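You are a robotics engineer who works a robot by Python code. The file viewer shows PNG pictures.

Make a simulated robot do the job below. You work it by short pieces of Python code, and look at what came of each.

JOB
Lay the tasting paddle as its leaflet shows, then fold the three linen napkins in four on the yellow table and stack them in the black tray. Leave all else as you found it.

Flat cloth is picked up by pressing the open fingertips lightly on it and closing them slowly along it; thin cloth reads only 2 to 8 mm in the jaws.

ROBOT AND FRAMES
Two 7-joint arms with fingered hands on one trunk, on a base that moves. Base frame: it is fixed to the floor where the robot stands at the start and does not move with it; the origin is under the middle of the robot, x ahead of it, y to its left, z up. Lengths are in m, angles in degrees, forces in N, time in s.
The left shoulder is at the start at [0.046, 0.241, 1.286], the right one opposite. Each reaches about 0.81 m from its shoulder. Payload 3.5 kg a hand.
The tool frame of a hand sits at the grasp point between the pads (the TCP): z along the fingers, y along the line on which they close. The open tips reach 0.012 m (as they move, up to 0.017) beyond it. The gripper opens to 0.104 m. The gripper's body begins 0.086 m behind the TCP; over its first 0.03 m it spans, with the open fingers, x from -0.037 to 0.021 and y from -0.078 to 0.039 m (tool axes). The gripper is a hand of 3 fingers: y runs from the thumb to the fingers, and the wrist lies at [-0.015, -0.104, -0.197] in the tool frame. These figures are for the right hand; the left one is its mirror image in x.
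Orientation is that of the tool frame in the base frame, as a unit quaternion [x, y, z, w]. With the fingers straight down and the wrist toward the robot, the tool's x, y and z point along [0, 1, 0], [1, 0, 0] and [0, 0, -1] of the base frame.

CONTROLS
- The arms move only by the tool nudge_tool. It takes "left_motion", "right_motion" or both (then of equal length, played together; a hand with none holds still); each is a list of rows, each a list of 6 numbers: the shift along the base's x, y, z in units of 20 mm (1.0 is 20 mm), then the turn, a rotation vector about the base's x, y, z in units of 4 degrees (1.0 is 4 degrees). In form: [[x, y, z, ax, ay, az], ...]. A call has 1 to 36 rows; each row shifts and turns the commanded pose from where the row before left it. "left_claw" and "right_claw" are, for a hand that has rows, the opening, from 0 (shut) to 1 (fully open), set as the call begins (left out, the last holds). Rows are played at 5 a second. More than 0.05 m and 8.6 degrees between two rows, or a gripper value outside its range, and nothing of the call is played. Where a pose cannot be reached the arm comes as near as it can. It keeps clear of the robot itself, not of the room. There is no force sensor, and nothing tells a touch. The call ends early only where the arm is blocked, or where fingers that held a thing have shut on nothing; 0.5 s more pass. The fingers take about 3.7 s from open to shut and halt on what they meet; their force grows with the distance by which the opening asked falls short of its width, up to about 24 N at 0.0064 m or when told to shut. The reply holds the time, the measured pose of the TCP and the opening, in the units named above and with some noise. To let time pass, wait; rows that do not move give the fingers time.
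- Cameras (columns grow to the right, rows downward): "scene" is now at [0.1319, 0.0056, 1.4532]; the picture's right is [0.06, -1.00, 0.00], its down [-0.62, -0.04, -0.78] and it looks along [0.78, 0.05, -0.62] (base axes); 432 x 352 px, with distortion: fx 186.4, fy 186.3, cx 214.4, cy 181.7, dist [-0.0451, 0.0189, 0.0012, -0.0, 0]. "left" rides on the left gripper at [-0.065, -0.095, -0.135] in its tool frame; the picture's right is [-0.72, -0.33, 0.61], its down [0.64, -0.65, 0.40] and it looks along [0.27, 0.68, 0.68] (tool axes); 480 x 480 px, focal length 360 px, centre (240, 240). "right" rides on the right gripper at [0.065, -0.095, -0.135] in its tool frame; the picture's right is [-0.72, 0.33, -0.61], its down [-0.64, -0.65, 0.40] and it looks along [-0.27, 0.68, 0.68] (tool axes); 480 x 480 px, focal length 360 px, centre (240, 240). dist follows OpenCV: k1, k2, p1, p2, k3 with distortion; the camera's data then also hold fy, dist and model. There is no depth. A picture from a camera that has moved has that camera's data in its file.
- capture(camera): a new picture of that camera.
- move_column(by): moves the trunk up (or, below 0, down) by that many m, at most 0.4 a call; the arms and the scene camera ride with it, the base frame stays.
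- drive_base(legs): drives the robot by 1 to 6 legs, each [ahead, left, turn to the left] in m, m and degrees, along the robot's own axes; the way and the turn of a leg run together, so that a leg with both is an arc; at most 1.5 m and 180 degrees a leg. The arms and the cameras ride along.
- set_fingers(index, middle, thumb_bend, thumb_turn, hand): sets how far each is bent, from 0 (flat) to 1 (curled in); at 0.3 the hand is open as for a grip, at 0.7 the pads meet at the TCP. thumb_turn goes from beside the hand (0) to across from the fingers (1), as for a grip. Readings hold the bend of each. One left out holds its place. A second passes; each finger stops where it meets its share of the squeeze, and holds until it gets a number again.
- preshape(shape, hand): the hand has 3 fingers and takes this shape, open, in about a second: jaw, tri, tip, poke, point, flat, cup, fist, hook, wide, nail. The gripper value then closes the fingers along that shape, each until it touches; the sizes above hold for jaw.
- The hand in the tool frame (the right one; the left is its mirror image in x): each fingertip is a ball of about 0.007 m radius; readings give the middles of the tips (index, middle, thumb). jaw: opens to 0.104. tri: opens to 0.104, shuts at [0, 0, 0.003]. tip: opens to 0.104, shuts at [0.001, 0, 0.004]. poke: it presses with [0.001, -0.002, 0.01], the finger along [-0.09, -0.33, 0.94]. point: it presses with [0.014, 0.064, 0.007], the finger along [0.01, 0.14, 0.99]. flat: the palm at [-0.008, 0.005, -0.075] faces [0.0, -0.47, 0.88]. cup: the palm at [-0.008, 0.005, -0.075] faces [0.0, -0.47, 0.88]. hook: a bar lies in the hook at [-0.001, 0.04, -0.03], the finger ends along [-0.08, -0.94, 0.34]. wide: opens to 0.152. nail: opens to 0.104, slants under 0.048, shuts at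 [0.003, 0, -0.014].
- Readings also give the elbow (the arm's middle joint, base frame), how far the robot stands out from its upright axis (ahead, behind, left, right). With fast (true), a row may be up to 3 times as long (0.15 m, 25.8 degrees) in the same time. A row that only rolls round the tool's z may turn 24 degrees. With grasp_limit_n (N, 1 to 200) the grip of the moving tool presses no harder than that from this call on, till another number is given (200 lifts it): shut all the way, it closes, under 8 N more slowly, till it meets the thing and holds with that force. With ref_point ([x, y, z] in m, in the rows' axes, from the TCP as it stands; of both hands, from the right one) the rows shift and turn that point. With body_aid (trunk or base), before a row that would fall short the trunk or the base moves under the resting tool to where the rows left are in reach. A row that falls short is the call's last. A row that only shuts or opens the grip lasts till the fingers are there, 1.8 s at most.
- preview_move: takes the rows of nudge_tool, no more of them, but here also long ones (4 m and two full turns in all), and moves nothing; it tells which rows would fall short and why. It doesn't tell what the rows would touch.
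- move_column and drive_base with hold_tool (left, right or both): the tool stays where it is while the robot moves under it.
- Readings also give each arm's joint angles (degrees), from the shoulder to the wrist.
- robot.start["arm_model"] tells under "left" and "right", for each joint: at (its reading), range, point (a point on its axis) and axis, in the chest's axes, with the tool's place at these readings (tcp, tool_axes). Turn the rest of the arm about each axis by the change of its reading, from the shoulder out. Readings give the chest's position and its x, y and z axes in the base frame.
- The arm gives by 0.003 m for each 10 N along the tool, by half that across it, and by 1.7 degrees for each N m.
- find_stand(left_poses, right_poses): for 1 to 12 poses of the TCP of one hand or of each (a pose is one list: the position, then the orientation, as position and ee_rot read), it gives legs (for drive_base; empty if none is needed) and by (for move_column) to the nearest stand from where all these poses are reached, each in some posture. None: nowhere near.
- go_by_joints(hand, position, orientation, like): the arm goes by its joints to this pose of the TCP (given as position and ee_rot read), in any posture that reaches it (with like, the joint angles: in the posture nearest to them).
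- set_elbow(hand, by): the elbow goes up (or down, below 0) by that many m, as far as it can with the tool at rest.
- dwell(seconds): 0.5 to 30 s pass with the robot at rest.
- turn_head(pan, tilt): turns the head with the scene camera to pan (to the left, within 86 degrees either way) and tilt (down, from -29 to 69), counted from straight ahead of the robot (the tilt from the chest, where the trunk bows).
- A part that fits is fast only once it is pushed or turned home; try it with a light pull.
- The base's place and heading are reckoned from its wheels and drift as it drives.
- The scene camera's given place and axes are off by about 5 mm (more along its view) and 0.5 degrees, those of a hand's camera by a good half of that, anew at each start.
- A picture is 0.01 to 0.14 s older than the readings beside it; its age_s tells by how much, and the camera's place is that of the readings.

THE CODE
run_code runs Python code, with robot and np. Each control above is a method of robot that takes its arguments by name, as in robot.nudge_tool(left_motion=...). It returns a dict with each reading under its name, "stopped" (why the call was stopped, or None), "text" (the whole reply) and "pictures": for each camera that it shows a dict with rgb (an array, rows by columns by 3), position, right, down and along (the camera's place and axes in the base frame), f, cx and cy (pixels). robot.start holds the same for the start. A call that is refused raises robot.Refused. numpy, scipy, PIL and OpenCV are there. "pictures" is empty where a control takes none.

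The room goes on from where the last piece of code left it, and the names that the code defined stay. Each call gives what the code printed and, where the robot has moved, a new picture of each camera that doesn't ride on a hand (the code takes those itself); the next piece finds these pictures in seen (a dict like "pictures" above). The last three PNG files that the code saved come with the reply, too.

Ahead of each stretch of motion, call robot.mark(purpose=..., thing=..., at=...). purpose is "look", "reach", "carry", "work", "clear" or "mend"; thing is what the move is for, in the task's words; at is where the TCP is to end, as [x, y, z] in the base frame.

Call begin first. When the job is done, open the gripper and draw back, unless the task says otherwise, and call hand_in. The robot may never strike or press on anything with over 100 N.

Request:
begin()

```text
The code runs in /workdir/runs/start0.
time_s: 0.0
left_position: [0.4411, 0.2293, 0.9616]
left_ee_rot: [0.708, 0.707, 0.0, 0.0]
left_grip_width: 0.1037
left_shape: jaw
left_bend: [0.3, 0.3, 0.3, 0.97]
left_fingertips: [[-0.0059, 0.0584, 0.0027], [0.0111, 0.0594, 0.0037], [0.0006, -0.0594, 0.001]]
left_joint angles: [13.3, 19.6, -11.4, 125.4, 11.6, -93.6, 20.3]
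left_elbow: [0.119, 0.336, 1.008]
right_position: [0.5244, -0.1283, 1.0126]
right_ee_rot: [0.707, 0.707, 0.0, 0.0]
right_grip_width: 0.1037
right_shape: jaw
right_bend: [0.3, 0.3, 0.3, 0.97]
right_fingertips: [[0.0059, 0.0581, 0.0031], [-0.011, 0.0585, 0.0043], [0.0008, -0.0585, 0.0027]]
right_joint angles: [36.1, 6.2, -24.3, 106.3, 3.6, -99.2, 25.3]
right_elbow: [0.227, -0.261, 1.045]
trunk travel left (down, up): [-0.382, 0.372]
robot x, y, heading: [0.0002, 0.0024, 0.1]
stands out: [0.6, 0.24, 0.4, 0.32]
chest position: [0.0257, -0.0, 1.2876]
chest axes: [[0.9974, 0.0, -0.0715], [0.0, 1.0, 0.0], [0.0715, 0.0, 0.9974]]
head pan, tilt: [3.6, 38.3]
at 0 s; pictures: scene
```

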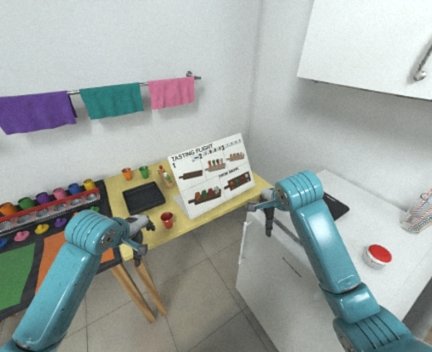

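```python
import cv2, json
from PIL import Image
print(robot.start.keys())
print(robot.start['arm_model'])
p=robot.start['pictures']['scene']
print({k:v for k,v in p.items() if k!='rgb'})
def save(p,name,s=3,box=None):
    im=p['rgb'] if isinstance(p,dict) else p
    if box: im=im[box[1]:box[3],box[0]:box[2]]
    im=cv2.resize(im,None,fx=s,fy=s,interpolation=cv2.INTER_CUBIC)
    Image.fromarray(im).save(name)
save(p,'s0.png',3)
l=robot.capture(camera='left'); r=robot.capture(camera='right')
print(l.keys(), l['text'])
save(l['pictures']['left'],'l0.png',2); save(r['pictures']['right'],'r0.png',2)
```

```text
dict_keys(['stopped', 'text', 'time_s', 'left_position', 'left_ee_rot', 'left_grip_width', 'left_shape', 'left_bend', 'left_fingertips', 'left_joint angles', 'left_elbow', 'right_position', 'right_ee_rot', 'right_grip_width', 'right_shape', 'right_bend', 'right_fingertips', 'right_joint angles', 'right_elbow', 'trunk travel left (down, up)', 'robot x, y, heading', 'stands out', 'chest position', 'chest axes', 'head pan, tilt', 'pictures', 'arm_model'])
{'left': {'at': [13.34, 19.62, -11.44, 125.41, 11.57, -93.61, 20.28], 'range': [[-66.0, 170.0], [-23.0, 147.0], [-147.0, 147.0], [2.0, 144.0], [-164.0, 164.0], [-115.0, 115.0], [-172.0, 172.0]], 'point': [[0.02, 0.1735, 0.0], [0.02, 0.2405, 0.0], [0.0397, 0.2709, -0.0829], [0.1134, 0.3364, -0.2718], [0.1937, 0.3103, -0.2315], [0.3194, 0.2446, -0.1061], [0.3556, 0.2446, -0.1476]], 'axis': [[0.0, -1.0, 0.0], [0.973, 0.0, 0.2307], [-0.2173, -0.3358, 0.9165], [-0.117, -0.9232, -0.366], [-0.6639, 0.3468, -0.6626], [-0.2628, -0.9377, -0.2275], [-0.657, 0.0012, 0.7539]], 'slides': [False, False, False, False, False, False, False], 'tcp': [0.4376, 0.2293, -0.2954], 'tool_axes': [[0.0016, 1.0, -0.0002], [0.9975, -0.0015, 0.071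], [0.071, -0.0004, -0.9975]]}, 'right': {'at': [36.05, 6.19, -24.27, 106.34, 3.57, -99.16, 25.3], 'range': [[-66.0, 170.0], [-23.0, 147.0], [-147.0, 147.0], [2.0, 144.0], [-164.0, 164.0], [-115.0, 115.0], [-172.0, 172.0]], 'point': [[0.02, -0.1735, 0.0], [0.02, -0.2405, 0.0], [0.0729, -0.2503, -0.0727], [0.2184, -0.2613, -0.228], [0.2913, -0.2233, -0.1832], [0.3987, -0.1433, -0.0494], [0.4349, -0.1434, -0.0908]], 'axis': [[0.0, -1.0, 0.0], [-0.8085, 0.0, -0.5885], [0.5851, -0.1078, -0.8038], [0.2745, -0.9063, 0.3213], [0.5676, 0.4224, 0.7067], [0.3223, -0.9038, 0.2814], [0.6576, -0.0001, -0.7534]], 'slides': [False, False, False, False, False, False, False], 'tcp': [0.517, -0.1283, -0.2387], 'tool_axes': [[-0.0004, 1.0, -0.0005], [0.9974, 0.0004, 0.0718], [0.0718, -0.0005, -0.9974]]}}
{'position': array([0.1319, 0.0056, 1.4532]), 'right': array([ 0.0626, -0.998 ,  0.    ]), 'down': array([-0.6191, -0.0388, -0.7843]), 'along': array([ 0.7828,  0.0491, -0.6203]), 'f': 186.4, 'cx': 214.4, 'cy': 181.7, 'fy': 186.3, 'dist': array([-0.0451,  0.0189,  0.0012, -0.    ,  0.    ]), 'model': 'radial', 'age_s': 0.022}
dict_keys(['stopped', 'text', 'taken', 'pictures']) taken
at 0 s; pictures: s0.png, l0.png, r0.png
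```

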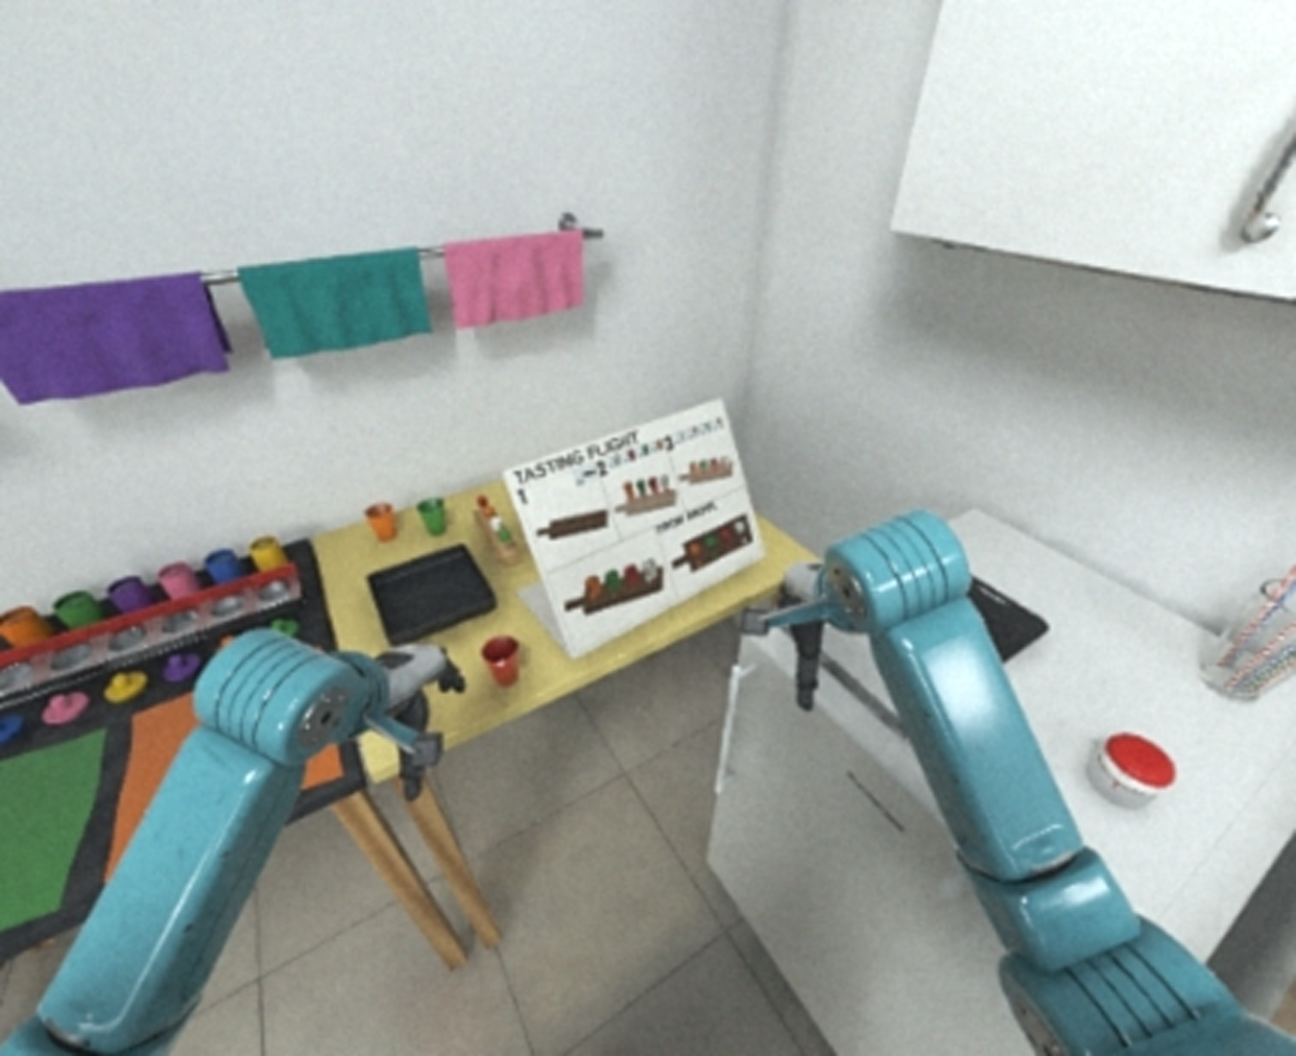

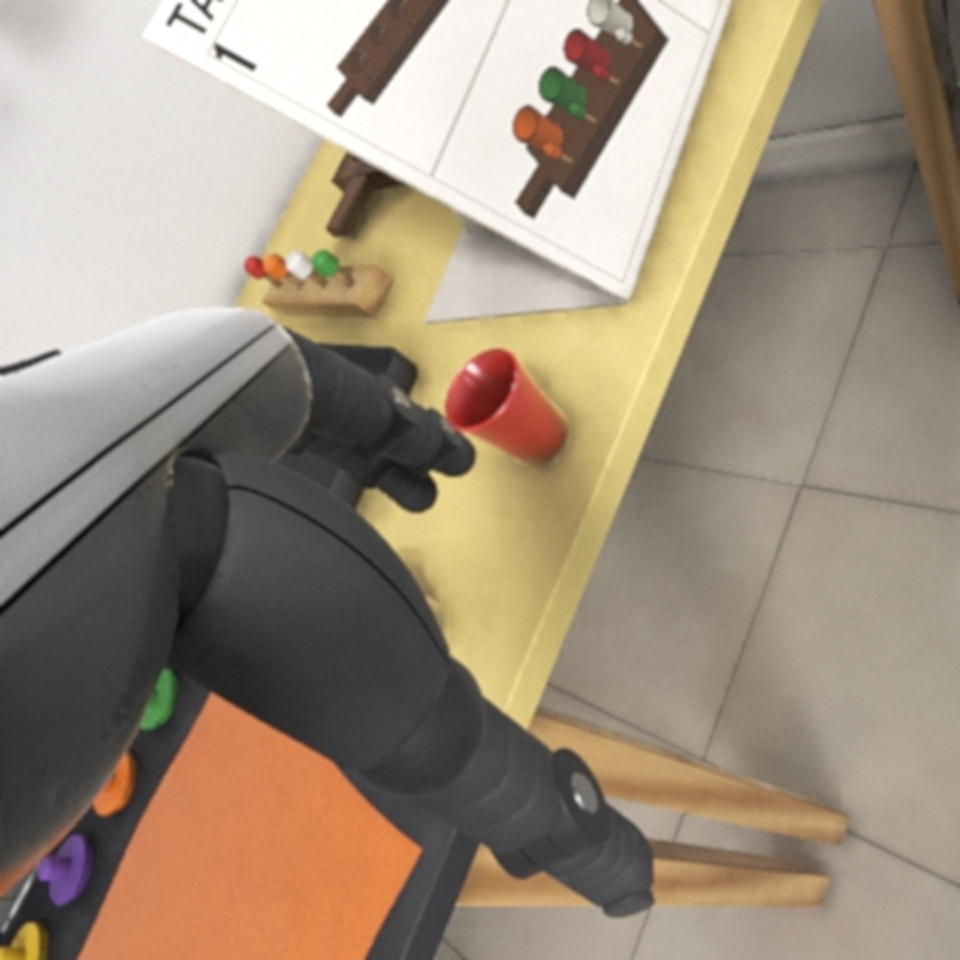

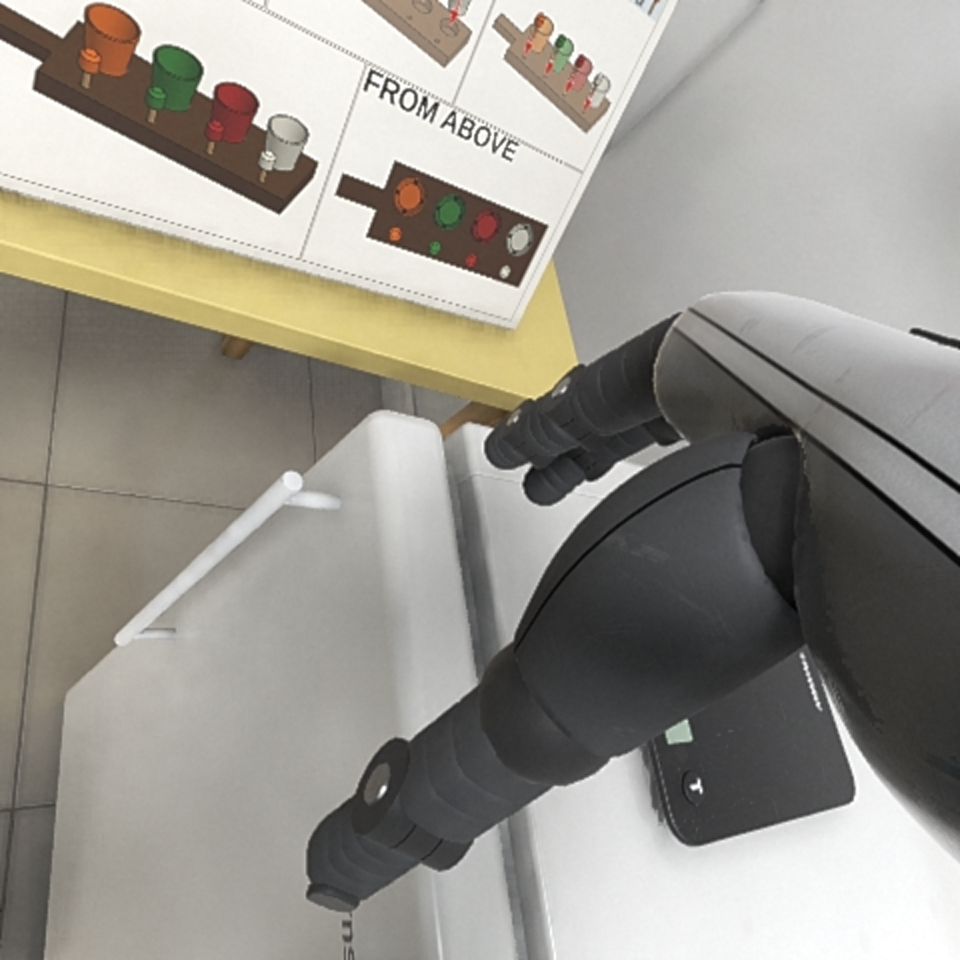

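```python
from scipy.spatial.transform import Rotation as R
def ray(p,u,v):
    f=p['f']; fy=p.get('fy',f)
    K=np.array([[f,0,p['cx']],[0,fy,p['cy']],[0,0,1.]])
    if 'dist' in p:
        x,y=cv2.undistortPoints(np.array([[[u,v]]],float),K,np.array(p['dist'],float))[0,0]
    else: x,y=(u-p['cx'])/f,(v-p['cy'])/fy
    d=np.array(p['along'])+x*np.array(p['right'])+y*np.array(p['down'])
    return np.array(p['position'],float),d/np.linalg.norm(d)
def onz(p,u,v,z):
    o,d=ray(p,u,v); return o+d*(z-o[2])/d[2]
def proj(p,X):
    X=np.atleast_2d(np.array(X,float))-np.array(p['position'])
    c=np.stack([X@np.array(p['right']),X@np.array(p['down']),X@np.array(p['along'])],1)
    f=p['f']; fy=p.get('fy',f)
    K=np.array([[f,0,p['cx']],[0,fy,p['cy']],[0,0,1.]])
    uv=cv2.projectPoints(c,np.zeros(3),np.zeros(3),K,np.array(p.get('dist',np.zeros(5)),float))[0][:,0]
    return uv if len(uv)>1 else uv[0]
def tri(obs):
    A=np.zeros((3,3));b=np.zeros(3);rs=[]
    for p,u,v in obs:
        o,d=ray(p,u,v);M=np.eye(3)-np.outer(d,d);A+=M;b+=M@o;rs.append((o,d))
    X=np.linalg.solve(A,b)
    return X,[round(float(np.linalg.norm(np.cross(X-o,d))),4) for o,d in rs]
S0=robot.start['pictures']['scene'];L0=l['pictures']['left'];R0=r['pictures']['right']
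np.set_printoptions(precision=4,suppress=True,linewidth=150)
print('leaflet bl',tri([(S0,574/3,657/3),(L0,627/2,298/2)]))
print('leaflet br',tri([(S0,764/3,555/3),(R0,514/2,329/2)]))
print('leaflet tl',tri([(S0,503/3,471/3),(L0,144/2,37/2)]))
print('red cup top',tri([(S0,500/3,650/3),(L0,482/2,390/2)]))
print('green pick',tri([(S0,505/3,537/3),(L0,325/2,263/2)]))
robot.mark(purpose='look',thing='the three linen napkins',at=[0.44,0.23,0.96])
a=robot.turn_head(pan=55,tilt=38)
print(a['text'])
S1=robot.capture(camera='scene')['pictures']['scene']
save(S1,'s1.png',3)
```

```text
leaflet bl (array([0.6884, 0.1468, 0.7886]), [0.0002, 0.0002])
leaflet br (array([ 0.9294, -0.165 ,  0.8092]), [0.0004, 0.0004])
leaflet tl (array([0.8055, 0.2448, 1.0433]), [0.0031, 0.0031])
red cup top (array([0.6335, 0.2352, 0.86  ]), [0.0009, 0.0009])
green pick (array([0.9052, 0.3003, 0.8463]), [0.0012, 0.0012])
time_s: 1.6
left_position: [0.4411, 0.2293, 0.9616]
left_ee_rot: [0.708, 0.707, 0.0, 0.0]
left_grip_width: 0.1037
left_shape: jaw
left_bend: [0.3, 0.3, 0.3, 0.97]
left_fingertips: [[-0.0059, 0.0584, 0.0027], [0.0111, 0.0594, 0.0037], [0.0006, -0.0594, 0.001]]
left_joint angles: [13.3, 19.6, -11.4, 125.4, 11.6, -93.6, 20.3]
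left_elbow: [0.119, 0.336, 1.008]
right_position: [0.5244, -0.1283, 1.0126]
right_ee_rot: [0.707, 0.707, 0.0, 0.0]
right_grip_width: 0.1037
right_shape: jaw
right_bend: [0.3, 0.3, 0.3, 0.97]
right_fingertips: [[0.0059, 0.0581, 0.0031], [-0.011, 0.0585, 0.0043], [0.0008, -0.0585, 0.0027]]
right_joint angles: [36.1, 6.2, -24.3, 106.3, 3.6, -99.2, 25.3]
right_elbow: [0.227, -0.261, 1.045]
trunk travel left (down, up): [-0.382, 0.372]
robot x, y, heading: [0.0002, 0.0024, 0.1]
stands out: [0.6, 0.24, 0.4, 0.32]
chest position: [0.0257, -0.0, 1.2876]
chest axes: [[0.9974, 0.0, -0.0714], [0.0, 1.0, 0.0], [0.0714, 0.0, 0.9974]]
head pan, tilt: [55.0, 38.1]
at 2 s; pictures: scene, s1.png
```

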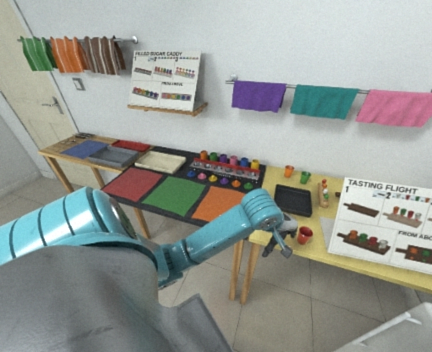

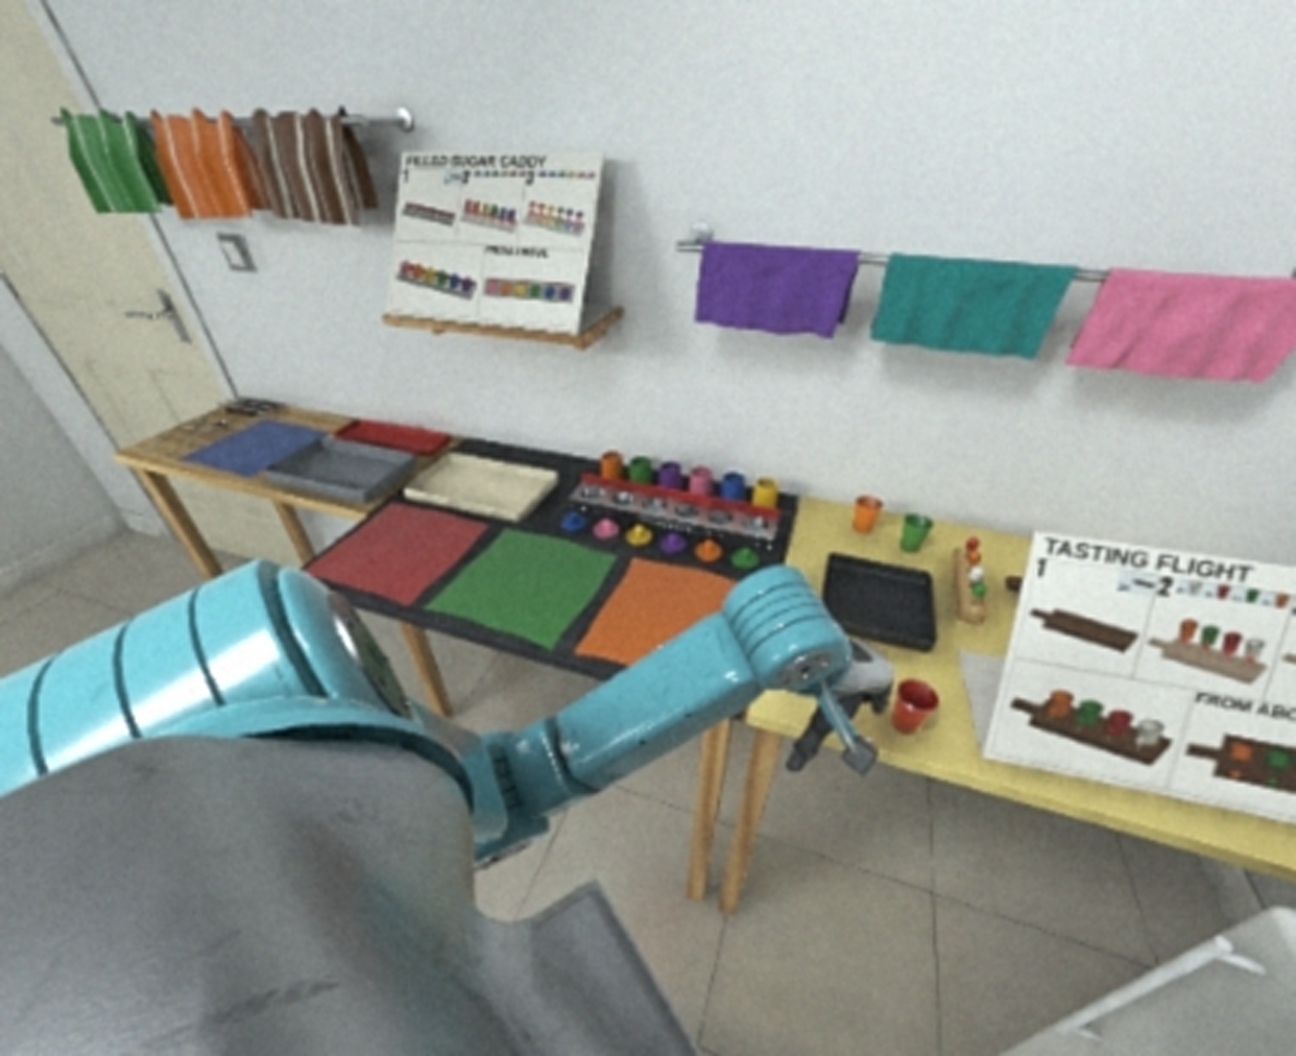

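```python
def ortho(p,z,org,ex,ey,xr,yr,res=0.002):
    # image: up = ex, left = ey
    xs=np.arange(xr[1],xr[0],-res); ys=np.arange(yr[1],yr[0],-res)
    X,Y=np.meshgrid(xs,ys,indexing='ij')
    P=np.array([org[0],org[1],0])+X[...,None]*np.array([ex[0],ex[1],0])+Y[...,None]*np.array([ey[0],ey[1],0]); P[...,2]=z
    Pf=P.reshape(-1,3)
    uv=proj(p,Pf).reshape(X.shape+(2,)).astype(np.float32)
    dd=(Pf-np.array(p['position'])); dep=(dd@np.array(p['along']))/np.linalg.norm(dd,axis=1)
    uv[dep.reshape(X.shape)<0.45]=-10
    return cv2.remap(p['rgb'],uv[...,0],uv[...,1],cv2.INTER_CUBIC)
def grid(im,xr,yr,res,step=0.1):
    im=im.copy()
    for x in np.arange(np.ceil(xr[0]/step)*step,xr[1],step):
        r_=int(round((xr[1]-x)/res)); 
        if 0<=r_<im.shape[0]:
            im[r_]=(im[r_]*0.6+np.array([0,100,100])).clip(0,255); cv2.putText(im,'%.2f'%x,(2,r_-2),0,0.4,(255,0,0),1)
    for y in np.arange(np.ceil(yr[0]/step)*step,yr[1],step):
        c=int(round((yr[1]-y)/res)); 
        if 0<=c<im.shape[1]:
            im[:,c]=(im[:,c]*0.6+np.array([0,100,100])).clip(0,255); cv2.putText(im,'%.2f'%y,(c+2,12),0,0.4,(255,0,0),1)
    return im
for nm,pts in {'front':[(S0,372/3,772/3),(S0,560/3,683/3),(S0,740/3,598/3),(S1,750/3,715/3),(S1,1290/3,855/3),(L0,510/2,705/2),(L0,800/2,10/2)],'back':[(S0,312/3,540/3),(S0,500/3,478/3),(S1,800/3,497/3),(S1,1030/3,532/3)]}.items():
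    for p_,u,v in pts: print(nm,onz(p_,u,v,0.785))
print('tablecorner',tri([(S0,825/3,563/3),(R0,582/2,390/2)]))
print('red cup bottom',tri([(S0,505/3,682/3),(L0,545/2,440/2)]))
print('flap',tri([(S0,516/3,592/3),(L0,427/2,322/2)]))
a=np.radians(37);ex=(np.cos(a),np.sin(a));ey=(-np.sin(a),np.cos(a))
xr=(0.2,1.3);yr=(-1.0,1.6)
o1=grid(ortho(S1,0.785,(0,0),ex,ey,xr,yr,0.002),xr,yr,0.002)
o0=grid(ortho(S0,0.785,(0,0),ex,ey,xr,yr,0.002),xr,yr,0.002)
Image.fromarray(np.vstack([o0,o1])).save('o.png')
save(S1,'s1a.png',6,(220,60,432,140))
save(S1,'s1b.png',6,(90,140,290,230))
```

```text
front [0.4843 0.3771 0.785 ]
front [0.6409 0.1602 0.785 ]
front [ 0.839  -0.1171  0.785 ]
front [0.4849 0.3693 0.785 ]
front [ 0.8626 -0.1278  0.785 ]
front [0.5214 0.329  0.785 ]
front [ 0.7817 -0.0475  0.785 ]
back [0.9512 0.7132 0.785 ]
back [1.2013 0.4    0.785 ]
back [0.9629 0.7143 0.785 ]
back [1.2545 0.3553 0.785 ]
tablecorner (array([ 0.874 , -0.2409,  0.8466]), [0.0159, 0.0159])
red cup bottom (array([0.6043, 0.2268, 0.8294]), [0.0008, 0.0008])
flap (array([0.8186, 0.2661, 0.7944]), [0.0018, 0.0018])
at 2 s; pictures: o.png, s1a.png, s1b.png
```

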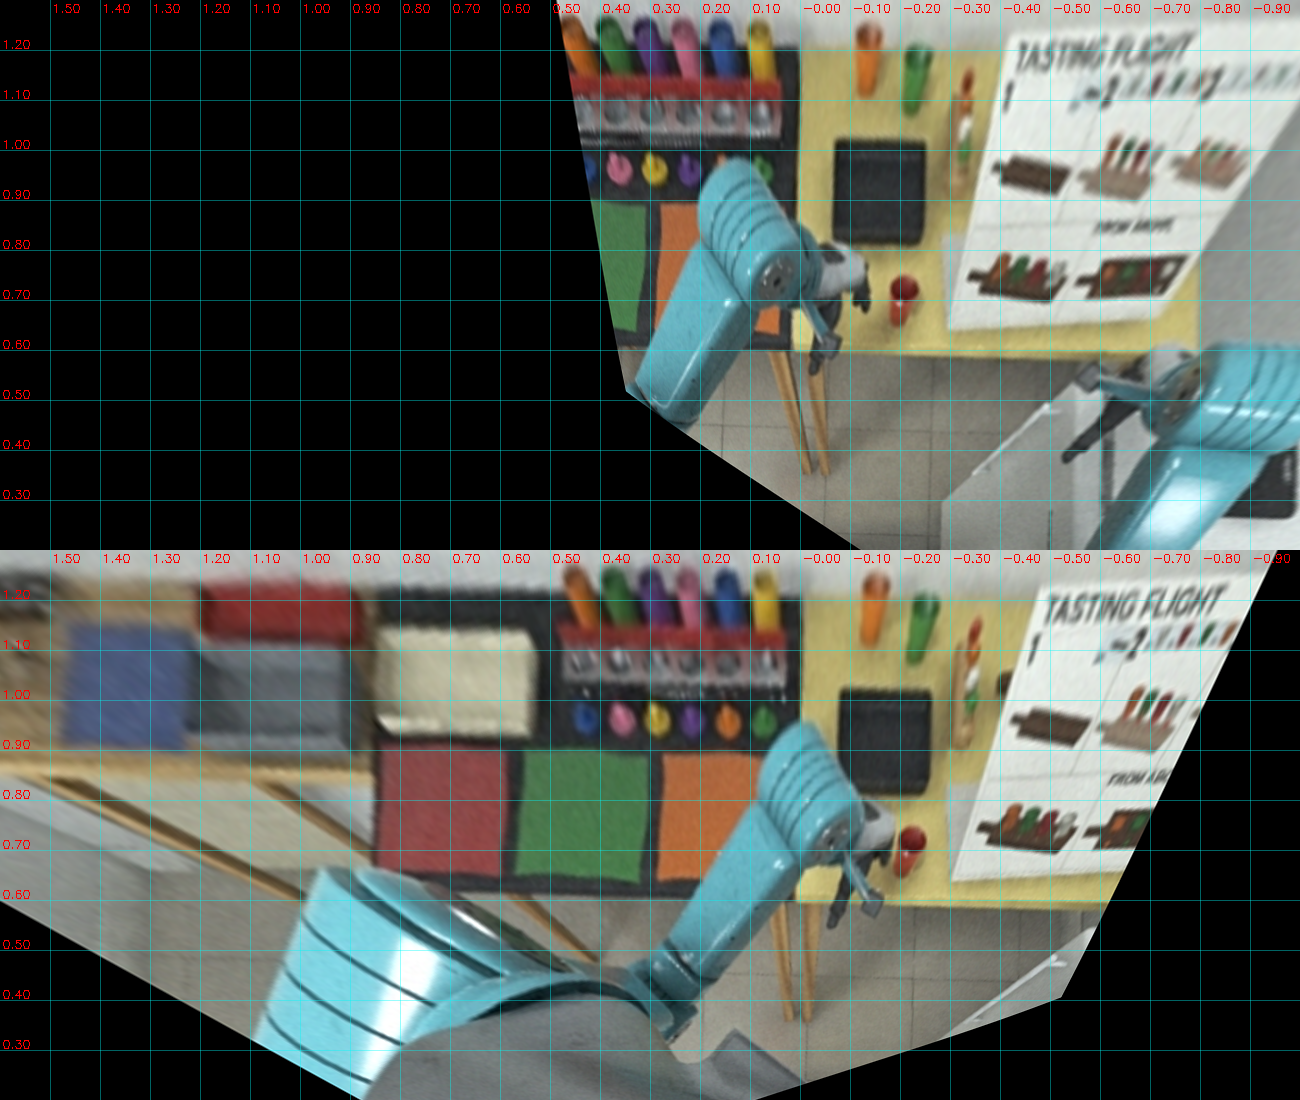

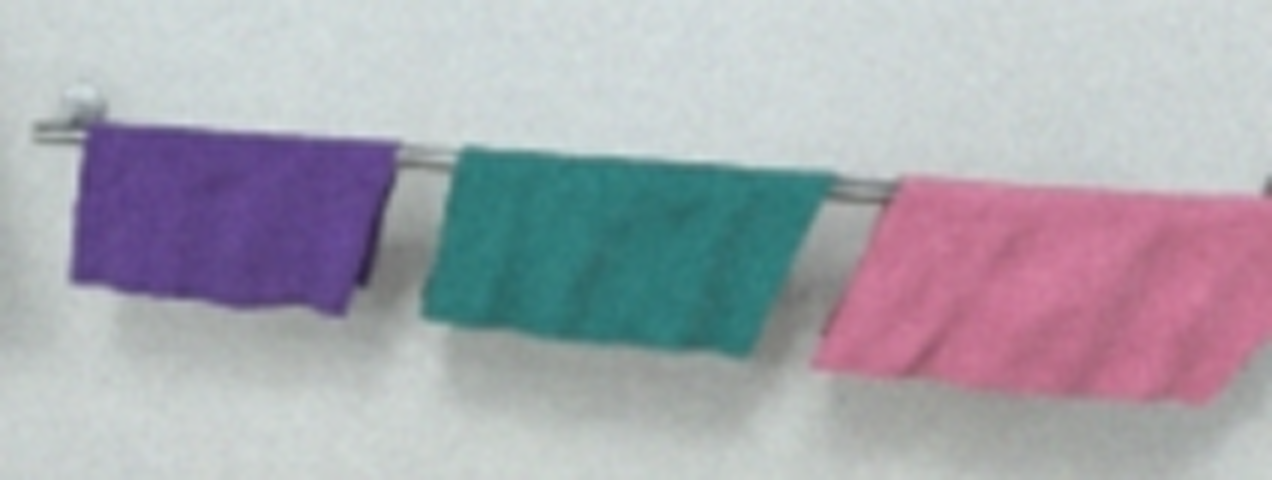

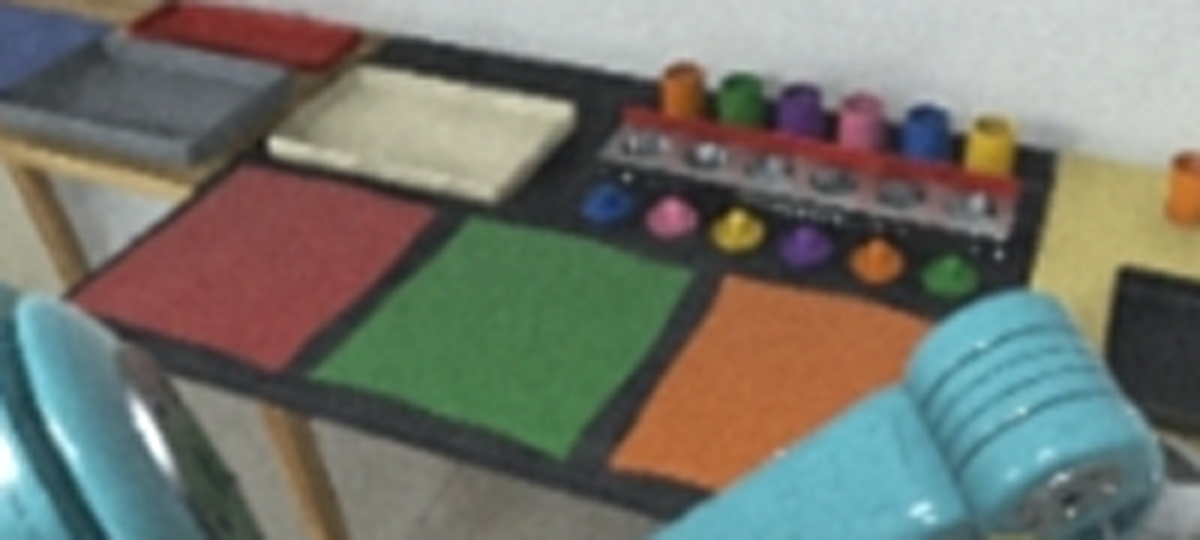

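```python
robot.mark(purpose='look',thing='the three linen napkins',at=[0.44,0.23,0.96])
a=robot.turn_head(pan=-75,tilt=35)
S2=robot.capture(camera='scene')['pictures']['scene']
save(S2,'s2.png',3)
```

```text
at 4 s; pictures: scene, s2.png
```

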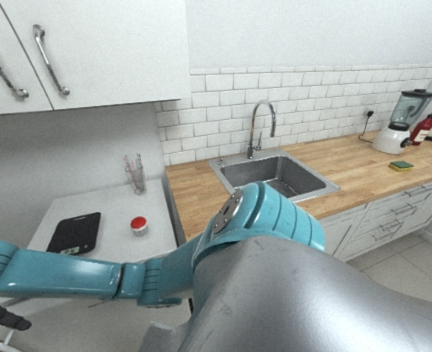

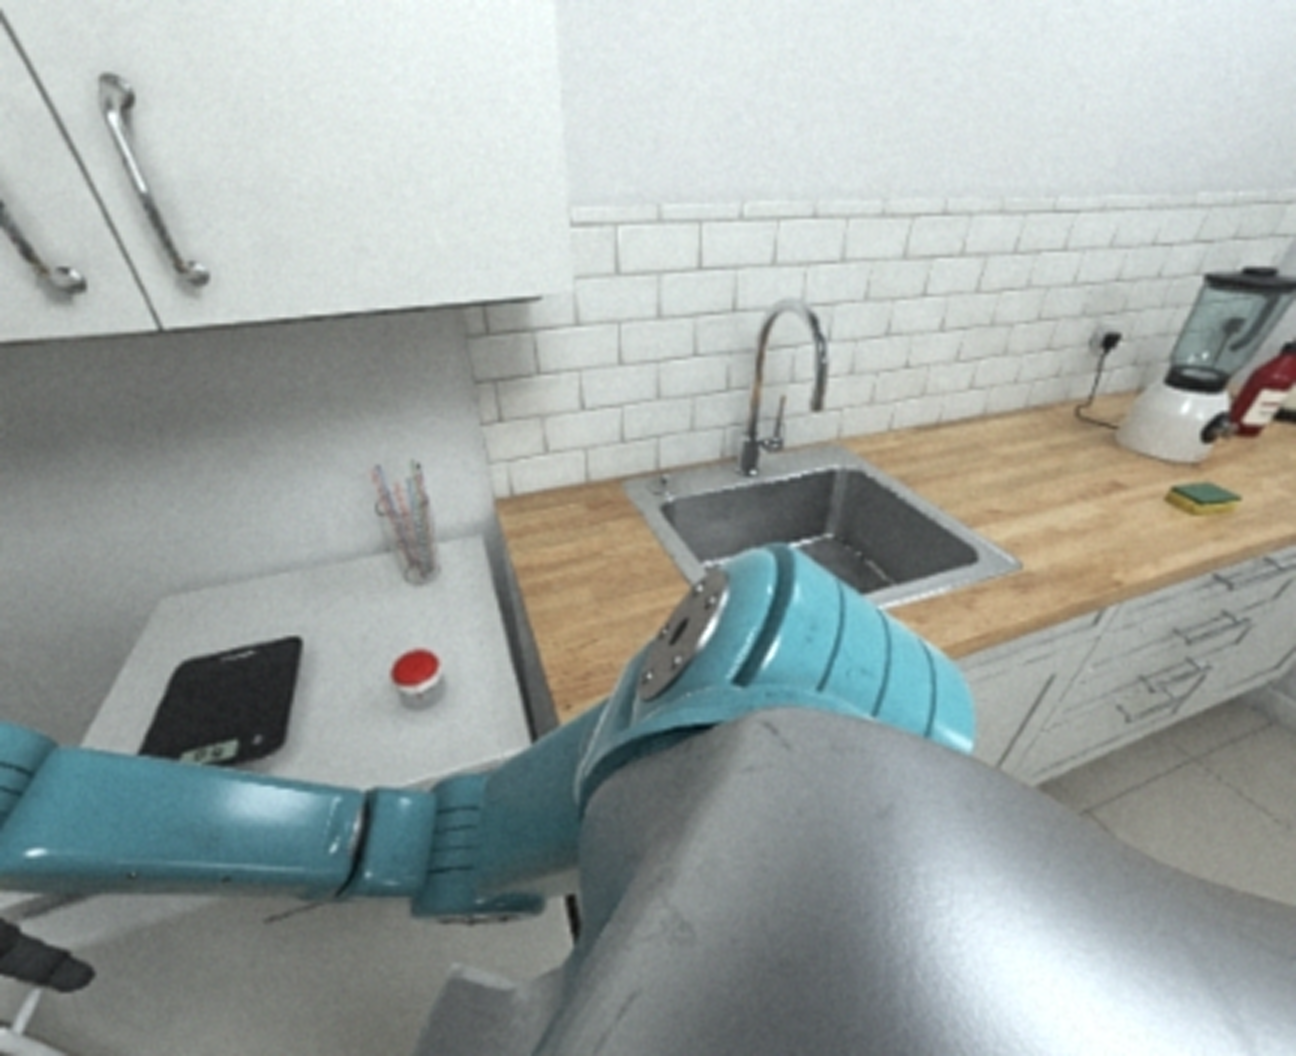

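```python
TH=np.radians(36.0)
RT=np.array([[np.cos(TH),-np.sin(TH),0],[np.sin(TH),np.cos(TH),0],[0,0,1]])
def T(X): return RT.T@np.array(X,float)   # base -> table frame
def B(X): return RT@np.array(X,float)
def onx(p,u,v,x):
    o,d=ray(p,u,v);o=T(o);d=T(d); return o+d*(x-o[0])/d[0]
print('fridge corner',T(tri([(S0,748/3,632/3),(R0,378/2,412/2)])[0]))
print('fridge handle top',T(tri([(S0,740/3,670/3),(R0,292/2,483/2)])[0]))
print('fridge handle bot',T(tri([(S0,720/3,790/3),(R0,123/2,638/2)])[0]))
print('fridge bottom',T(tri([(S0,709/3,860/3),(R0,66/2,692/2)])[0]), T(onz(S0,709/3,860/3,0.03)),T(onz(S0,835/3,1055/3,0.03)))
print('legs',T(onz(S0,458/3,965/3,0)),T(onz(S0,492/3,945/3,0)),T(tri([(S0,492/3,945/3),(L0,845/2,828/2)])[0]))
for u,v in [(697,243),(858,252),(697,320),(835,336),(888,254),(1077,267),(872,338),(1037,358),(1112,268),(1070,362),(1265,380)]:
    print('rail',onx(S1,u/3,v/3,1.13))
print(onx(S0,583/3,230/3,1.13),onx(S0,568/3,220/3,1.2), onx(S1,702/3,234/3,1.2))
for z in (1.3,1.4): print('cupboard',T(onz(S0,893/3,232/3,z)),T(onz(S0,1290/3,298/3,z)),T(onz(S2,570/3,290/3,z)))
for nm,X in {'bl':[0.6884,0.1468,0.7886],'br':[0.9294,-0.165,0.8092],'tl':[0.8055,0.2448,1.0433],'red':[0.6335,0.2352,0.86],'flap':[0.8186,0.2661,0.7944],'gp':[0.9052,0.3003,0.8463]}.items(): print(nm,T(X))
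print('handle',T(tri([(S1,1008/3,583/3),(L0,338/2,228/2)])[0]),T(onz(L0,338/2,228/2,0.81)))
save(L0,'a.png',4,(100,0,380,240)); save(R0,'b.png',4,(100,0,380,170)); save(S1,'c.png',8,(300,160,432,280))
```

```text
fridge corner [ 0.4038 -0.3967  1.0047]
fridge handle top [ 0.49   -0.4828  0.7896]
fridge handle bot [ 0.4893 -0.4826  0.4344]
fridge bottom [ 0.5241 -0.5214 -0.0016] [ 0.5101 -0.5151  0.03  ] [ 0.0942 -0.5009  0.03  ]
legs [0.6362 0.0696 0.    ] [ 0.6325 -0.0067  0.    ] [ 0.6744 -0.0083 -0.1169]
rail [1.13   0.2558 1.2826]
rail [ 1.13   -0.0023  1.2858]
rail [1.13   0.2486 1.1571]
rail [1.13   0.0069 1.1547]
rail [ 1.13   -0.0467  1.2861]
rail [ 1.13   -0.3032  1.2877]
rail [ 1.13   -0.0526  1.1581]
rail [ 1.13   -0.3021  1.156 ]
rail [ 1.13   -0.3458  1.2895]
rail [ 1.13   -0.3485  1.1556]
rail [ 1.13   -0.5931  1.1593]
[ 1.13   -0.5913  1.282 ] [ 1.2    -0.5963  1.2899] [1.2    0.265  1.2858]
cupboard [ 0.7514 -0.9628  1.3   ] [ 0.2642 -0.9884  1.3   ] [-0.212 -0.966  1.3  ]
cupboard [ 0.3327 -0.382   1.4   ] [ 0.1636 -0.3909  1.4   ] [-0.0767 -0.4257  1.4   ]
bl [ 0.6432 -0.2859  0.7886]
br [ 0.6549 -0.6798  0.8092]
tl [ 0.7956 -0.2754  1.0433]
red [ 0.6508 -0.1821  0.86  ]
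flap [ 0.8187 -0.2659  0.7944]
gp [ 0.9088 -0.2891  0.8463]
handle [ 1.0162 -0.3721  0.7994] [ 0.9933 -0.3615  0.81  ]
at 4 s; pictures: a.png, b.png, c.png
```

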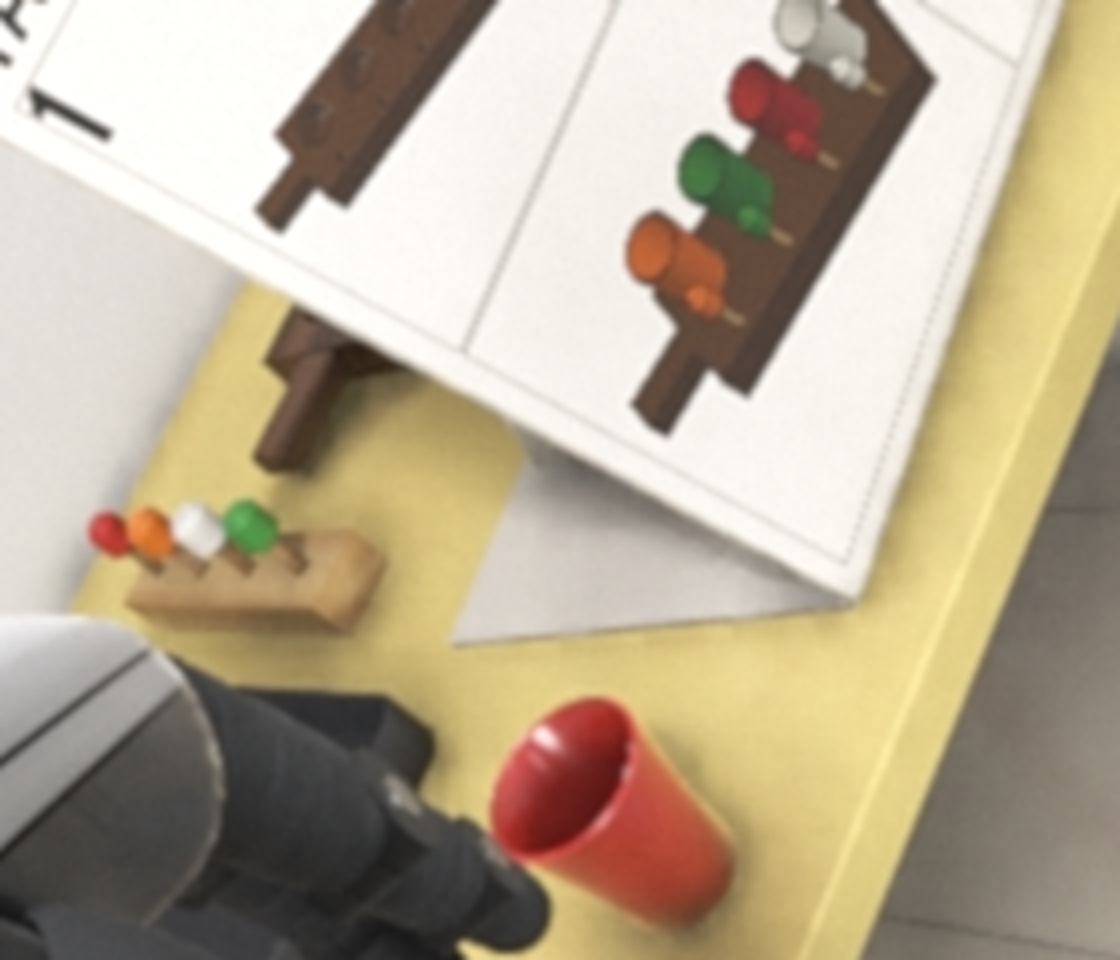

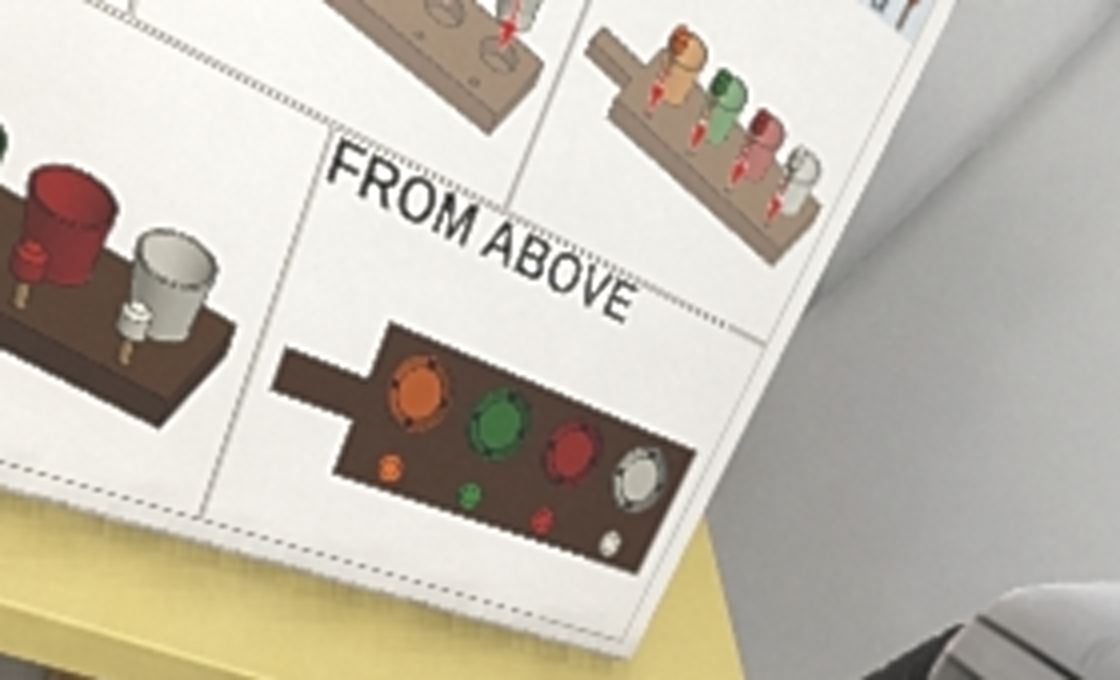

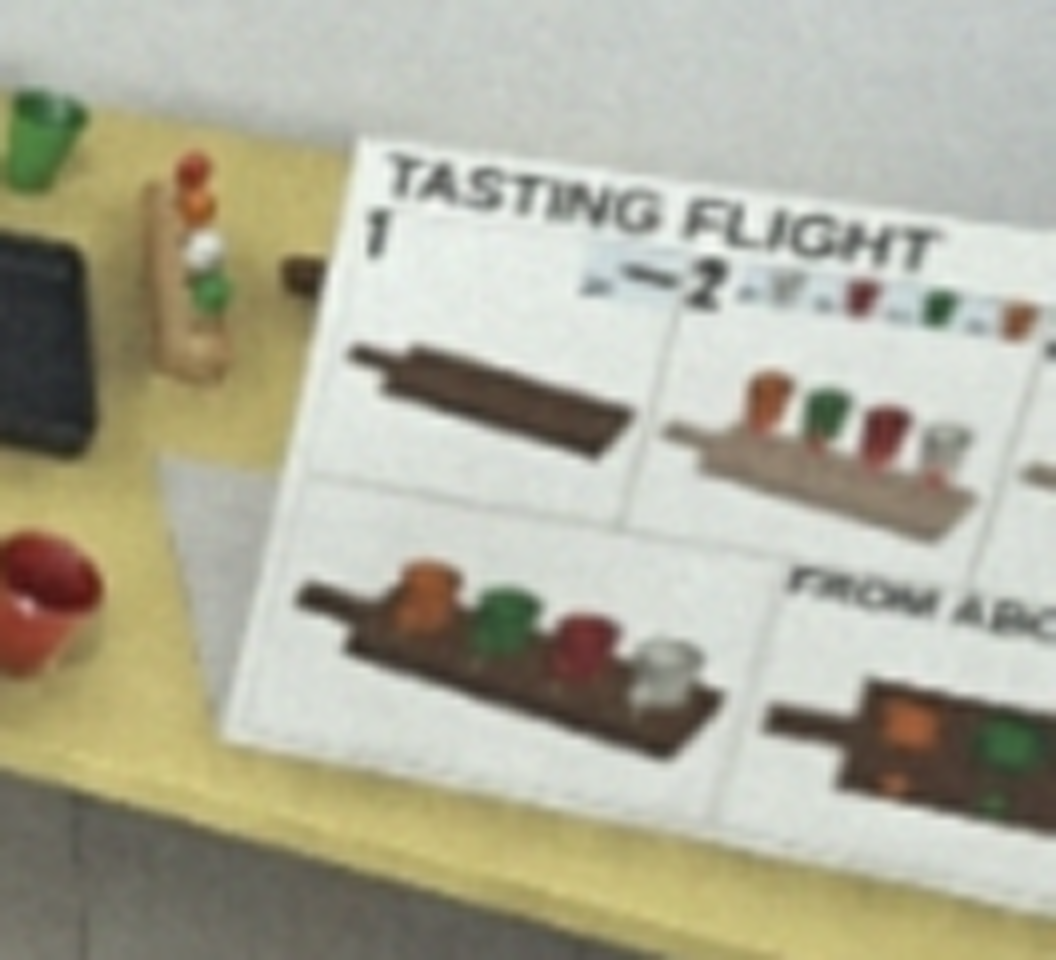

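```python
R0m=np.array([[0,1,0],[1,0,0],[0,0,-1.]]).T  # columns tool x,y,z in a frame facing +x
def ori(yaw=0,pitch=0,roll=0):
    # table-frame orientation: yaw about z (deg, + left), pitch>0 tips fingers forward, roll>0 tips fingers to the left
    return R.from_euler('z',yaw,degrees=True).as_matrix()@R.from_euler('x',roll,degrees=True).as_matrix()@R.from_euler('y',-pitch,degrees=True).as_matrix()@R0m
def pose(Xt,M): return list(map(float,B(Xt)))+list(map(float,R.from_matrix(RT@M).as_quat()))
for P in ([pose([1.04,-0.66,0.86],ori(0))],[pose([1.04,-0.66,0.86],ori(-30))],[pose([1.04,-0.66,0.86],ori(0)),pose([1.08,-0.12,0.83],ori(0))],[pose([1.04,-0.47,0.86],ori(0))]):
    a=robot.find_stand(right_poses=P); print(a['text'])
a=robot.find_stand(left_poses=[pose([1.04,-0.66,0.86],ori(-40))]); print(a['text'])
print(a.keys())
```

```text
legs: [[0.45, 0.075, 0.0], [0.0, 0.0, 60.0]]
by: -0.2
legs: [[0.45, 0.075, 0.0], [0.0, 0.0, 60.0]]
by: -0.1
legs: [[0.45, 0.075, 0.0], [0.0, 0.0, 60.0]]
by: -0.2
legs: [[0.45, 0.075, 0.0], [0.0, 0.0, 30.0]]
by: -0.2
legs: [[0.45, 0.075, 0.0], [0.0, 0.0, -60.0]]
by: -0.1
dict_keys(['stopped', 'text', 'legs', 'by', 'pictures'])
at 4 s; pictures: scene
```

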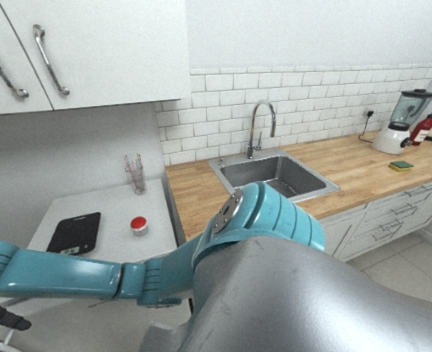

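```python
robot.mark(purpose='reach',thing='the cups of the tasting paddle',at=list(B([0.82,0.0,1.11])))
a=robot.move_column(by=0.10); print(a['chest position'],a['chest axes'],a['left_position'],a['right_position'],a['stands out'])
a=robot.drive_base(legs=[[0.31,-0.06,60]]); print(a['stopped'])
a=robot.turn_head(pan=-40,tilt=50); print(a['text'])
ST=a
def cap(c): return robot.capture(camera=c)['pictures'][c]
S3=cap('scene');L3=cap('left');R3=cap('right')
save(S3,'s.png',3);save(L3,'l.png',2);save(R3,'r.png',2)
print(T(a['robot x, y, heading'][:2]+[0]) if isinstance(a['robot x, y, heading'],list) else T([*a['robot x, y, heading'][:2],0]))
```

```text
[0.0107, -0.0, 1.3872] [[0.9996, 0.0, -0.0285], [0.0, 1.0, 0.0], [0.0285, 0.0, 0.9996]] [0.4415, 0.2291, 1.0606] [0.525, -0.1283, 1.1116] [0.6, 0.24, 0.4, 0.3]
None
time_s: 10.7
left_position: [0.322, 0.5973, 1.0614]
left_ee_rot: [0.27, 0.963, 0.0, 0.0]
left_grip_width: 0.1037
left_shape: jaw
left_bend: [0.3, 0.3, 0.3, 0.97]
left_fingertips: [[-0.0059, 0.0584, 0.0027], [0.0111, 0.0594, 0.0037], [0.0006, -0.0594, 0.001]]
left_joint angles: [13.3, 19.0, -11.8, 121.9, 11.7, -92.6, 19.6]
left_elbow: [0.065, 0.373, 1.111]
right_position: [0.6709, 0.4835, 1.1125]
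right_ee_rot: [0.269, 0.963, 0.0, 0.0]
right_grip_width: 0.1037
right_shape: jaw
right_bend: [0.3, 0.3, 0.3, 0.97]
right_fingertips: [[0.0059, 0.0581, 0.0031], [-0.011, 0.0585, 0.0043], [0.0008, -0.0585, 0.0027]]
right_joint angles: [33.8, 1.3, -19.7, 102.2, -0.4, -97.2, 19.7]
right_elbow: [0.604, 0.161, 1.146]
trunk travel left (down, up): [-0.481, 0.273]
robot x, y, heading: [0.2886, 0.0973, 59.0]
stands out: [0.6, 0.24, 0.4, 0.3]
chest position: [0.2946, 0.1099, 1.3874]
chest axes: [[0.5179, 0.855, -0.0281], [-0.8553, 0.5181, 0.0], [0.0145, 0.024, 0.9996]]
head pan, tilt: [-40.0, 50.0]
[ 0.2907 -0.0909  0.    ]
at 11 s; pictures: scene, s.png, l.png, r.png
```

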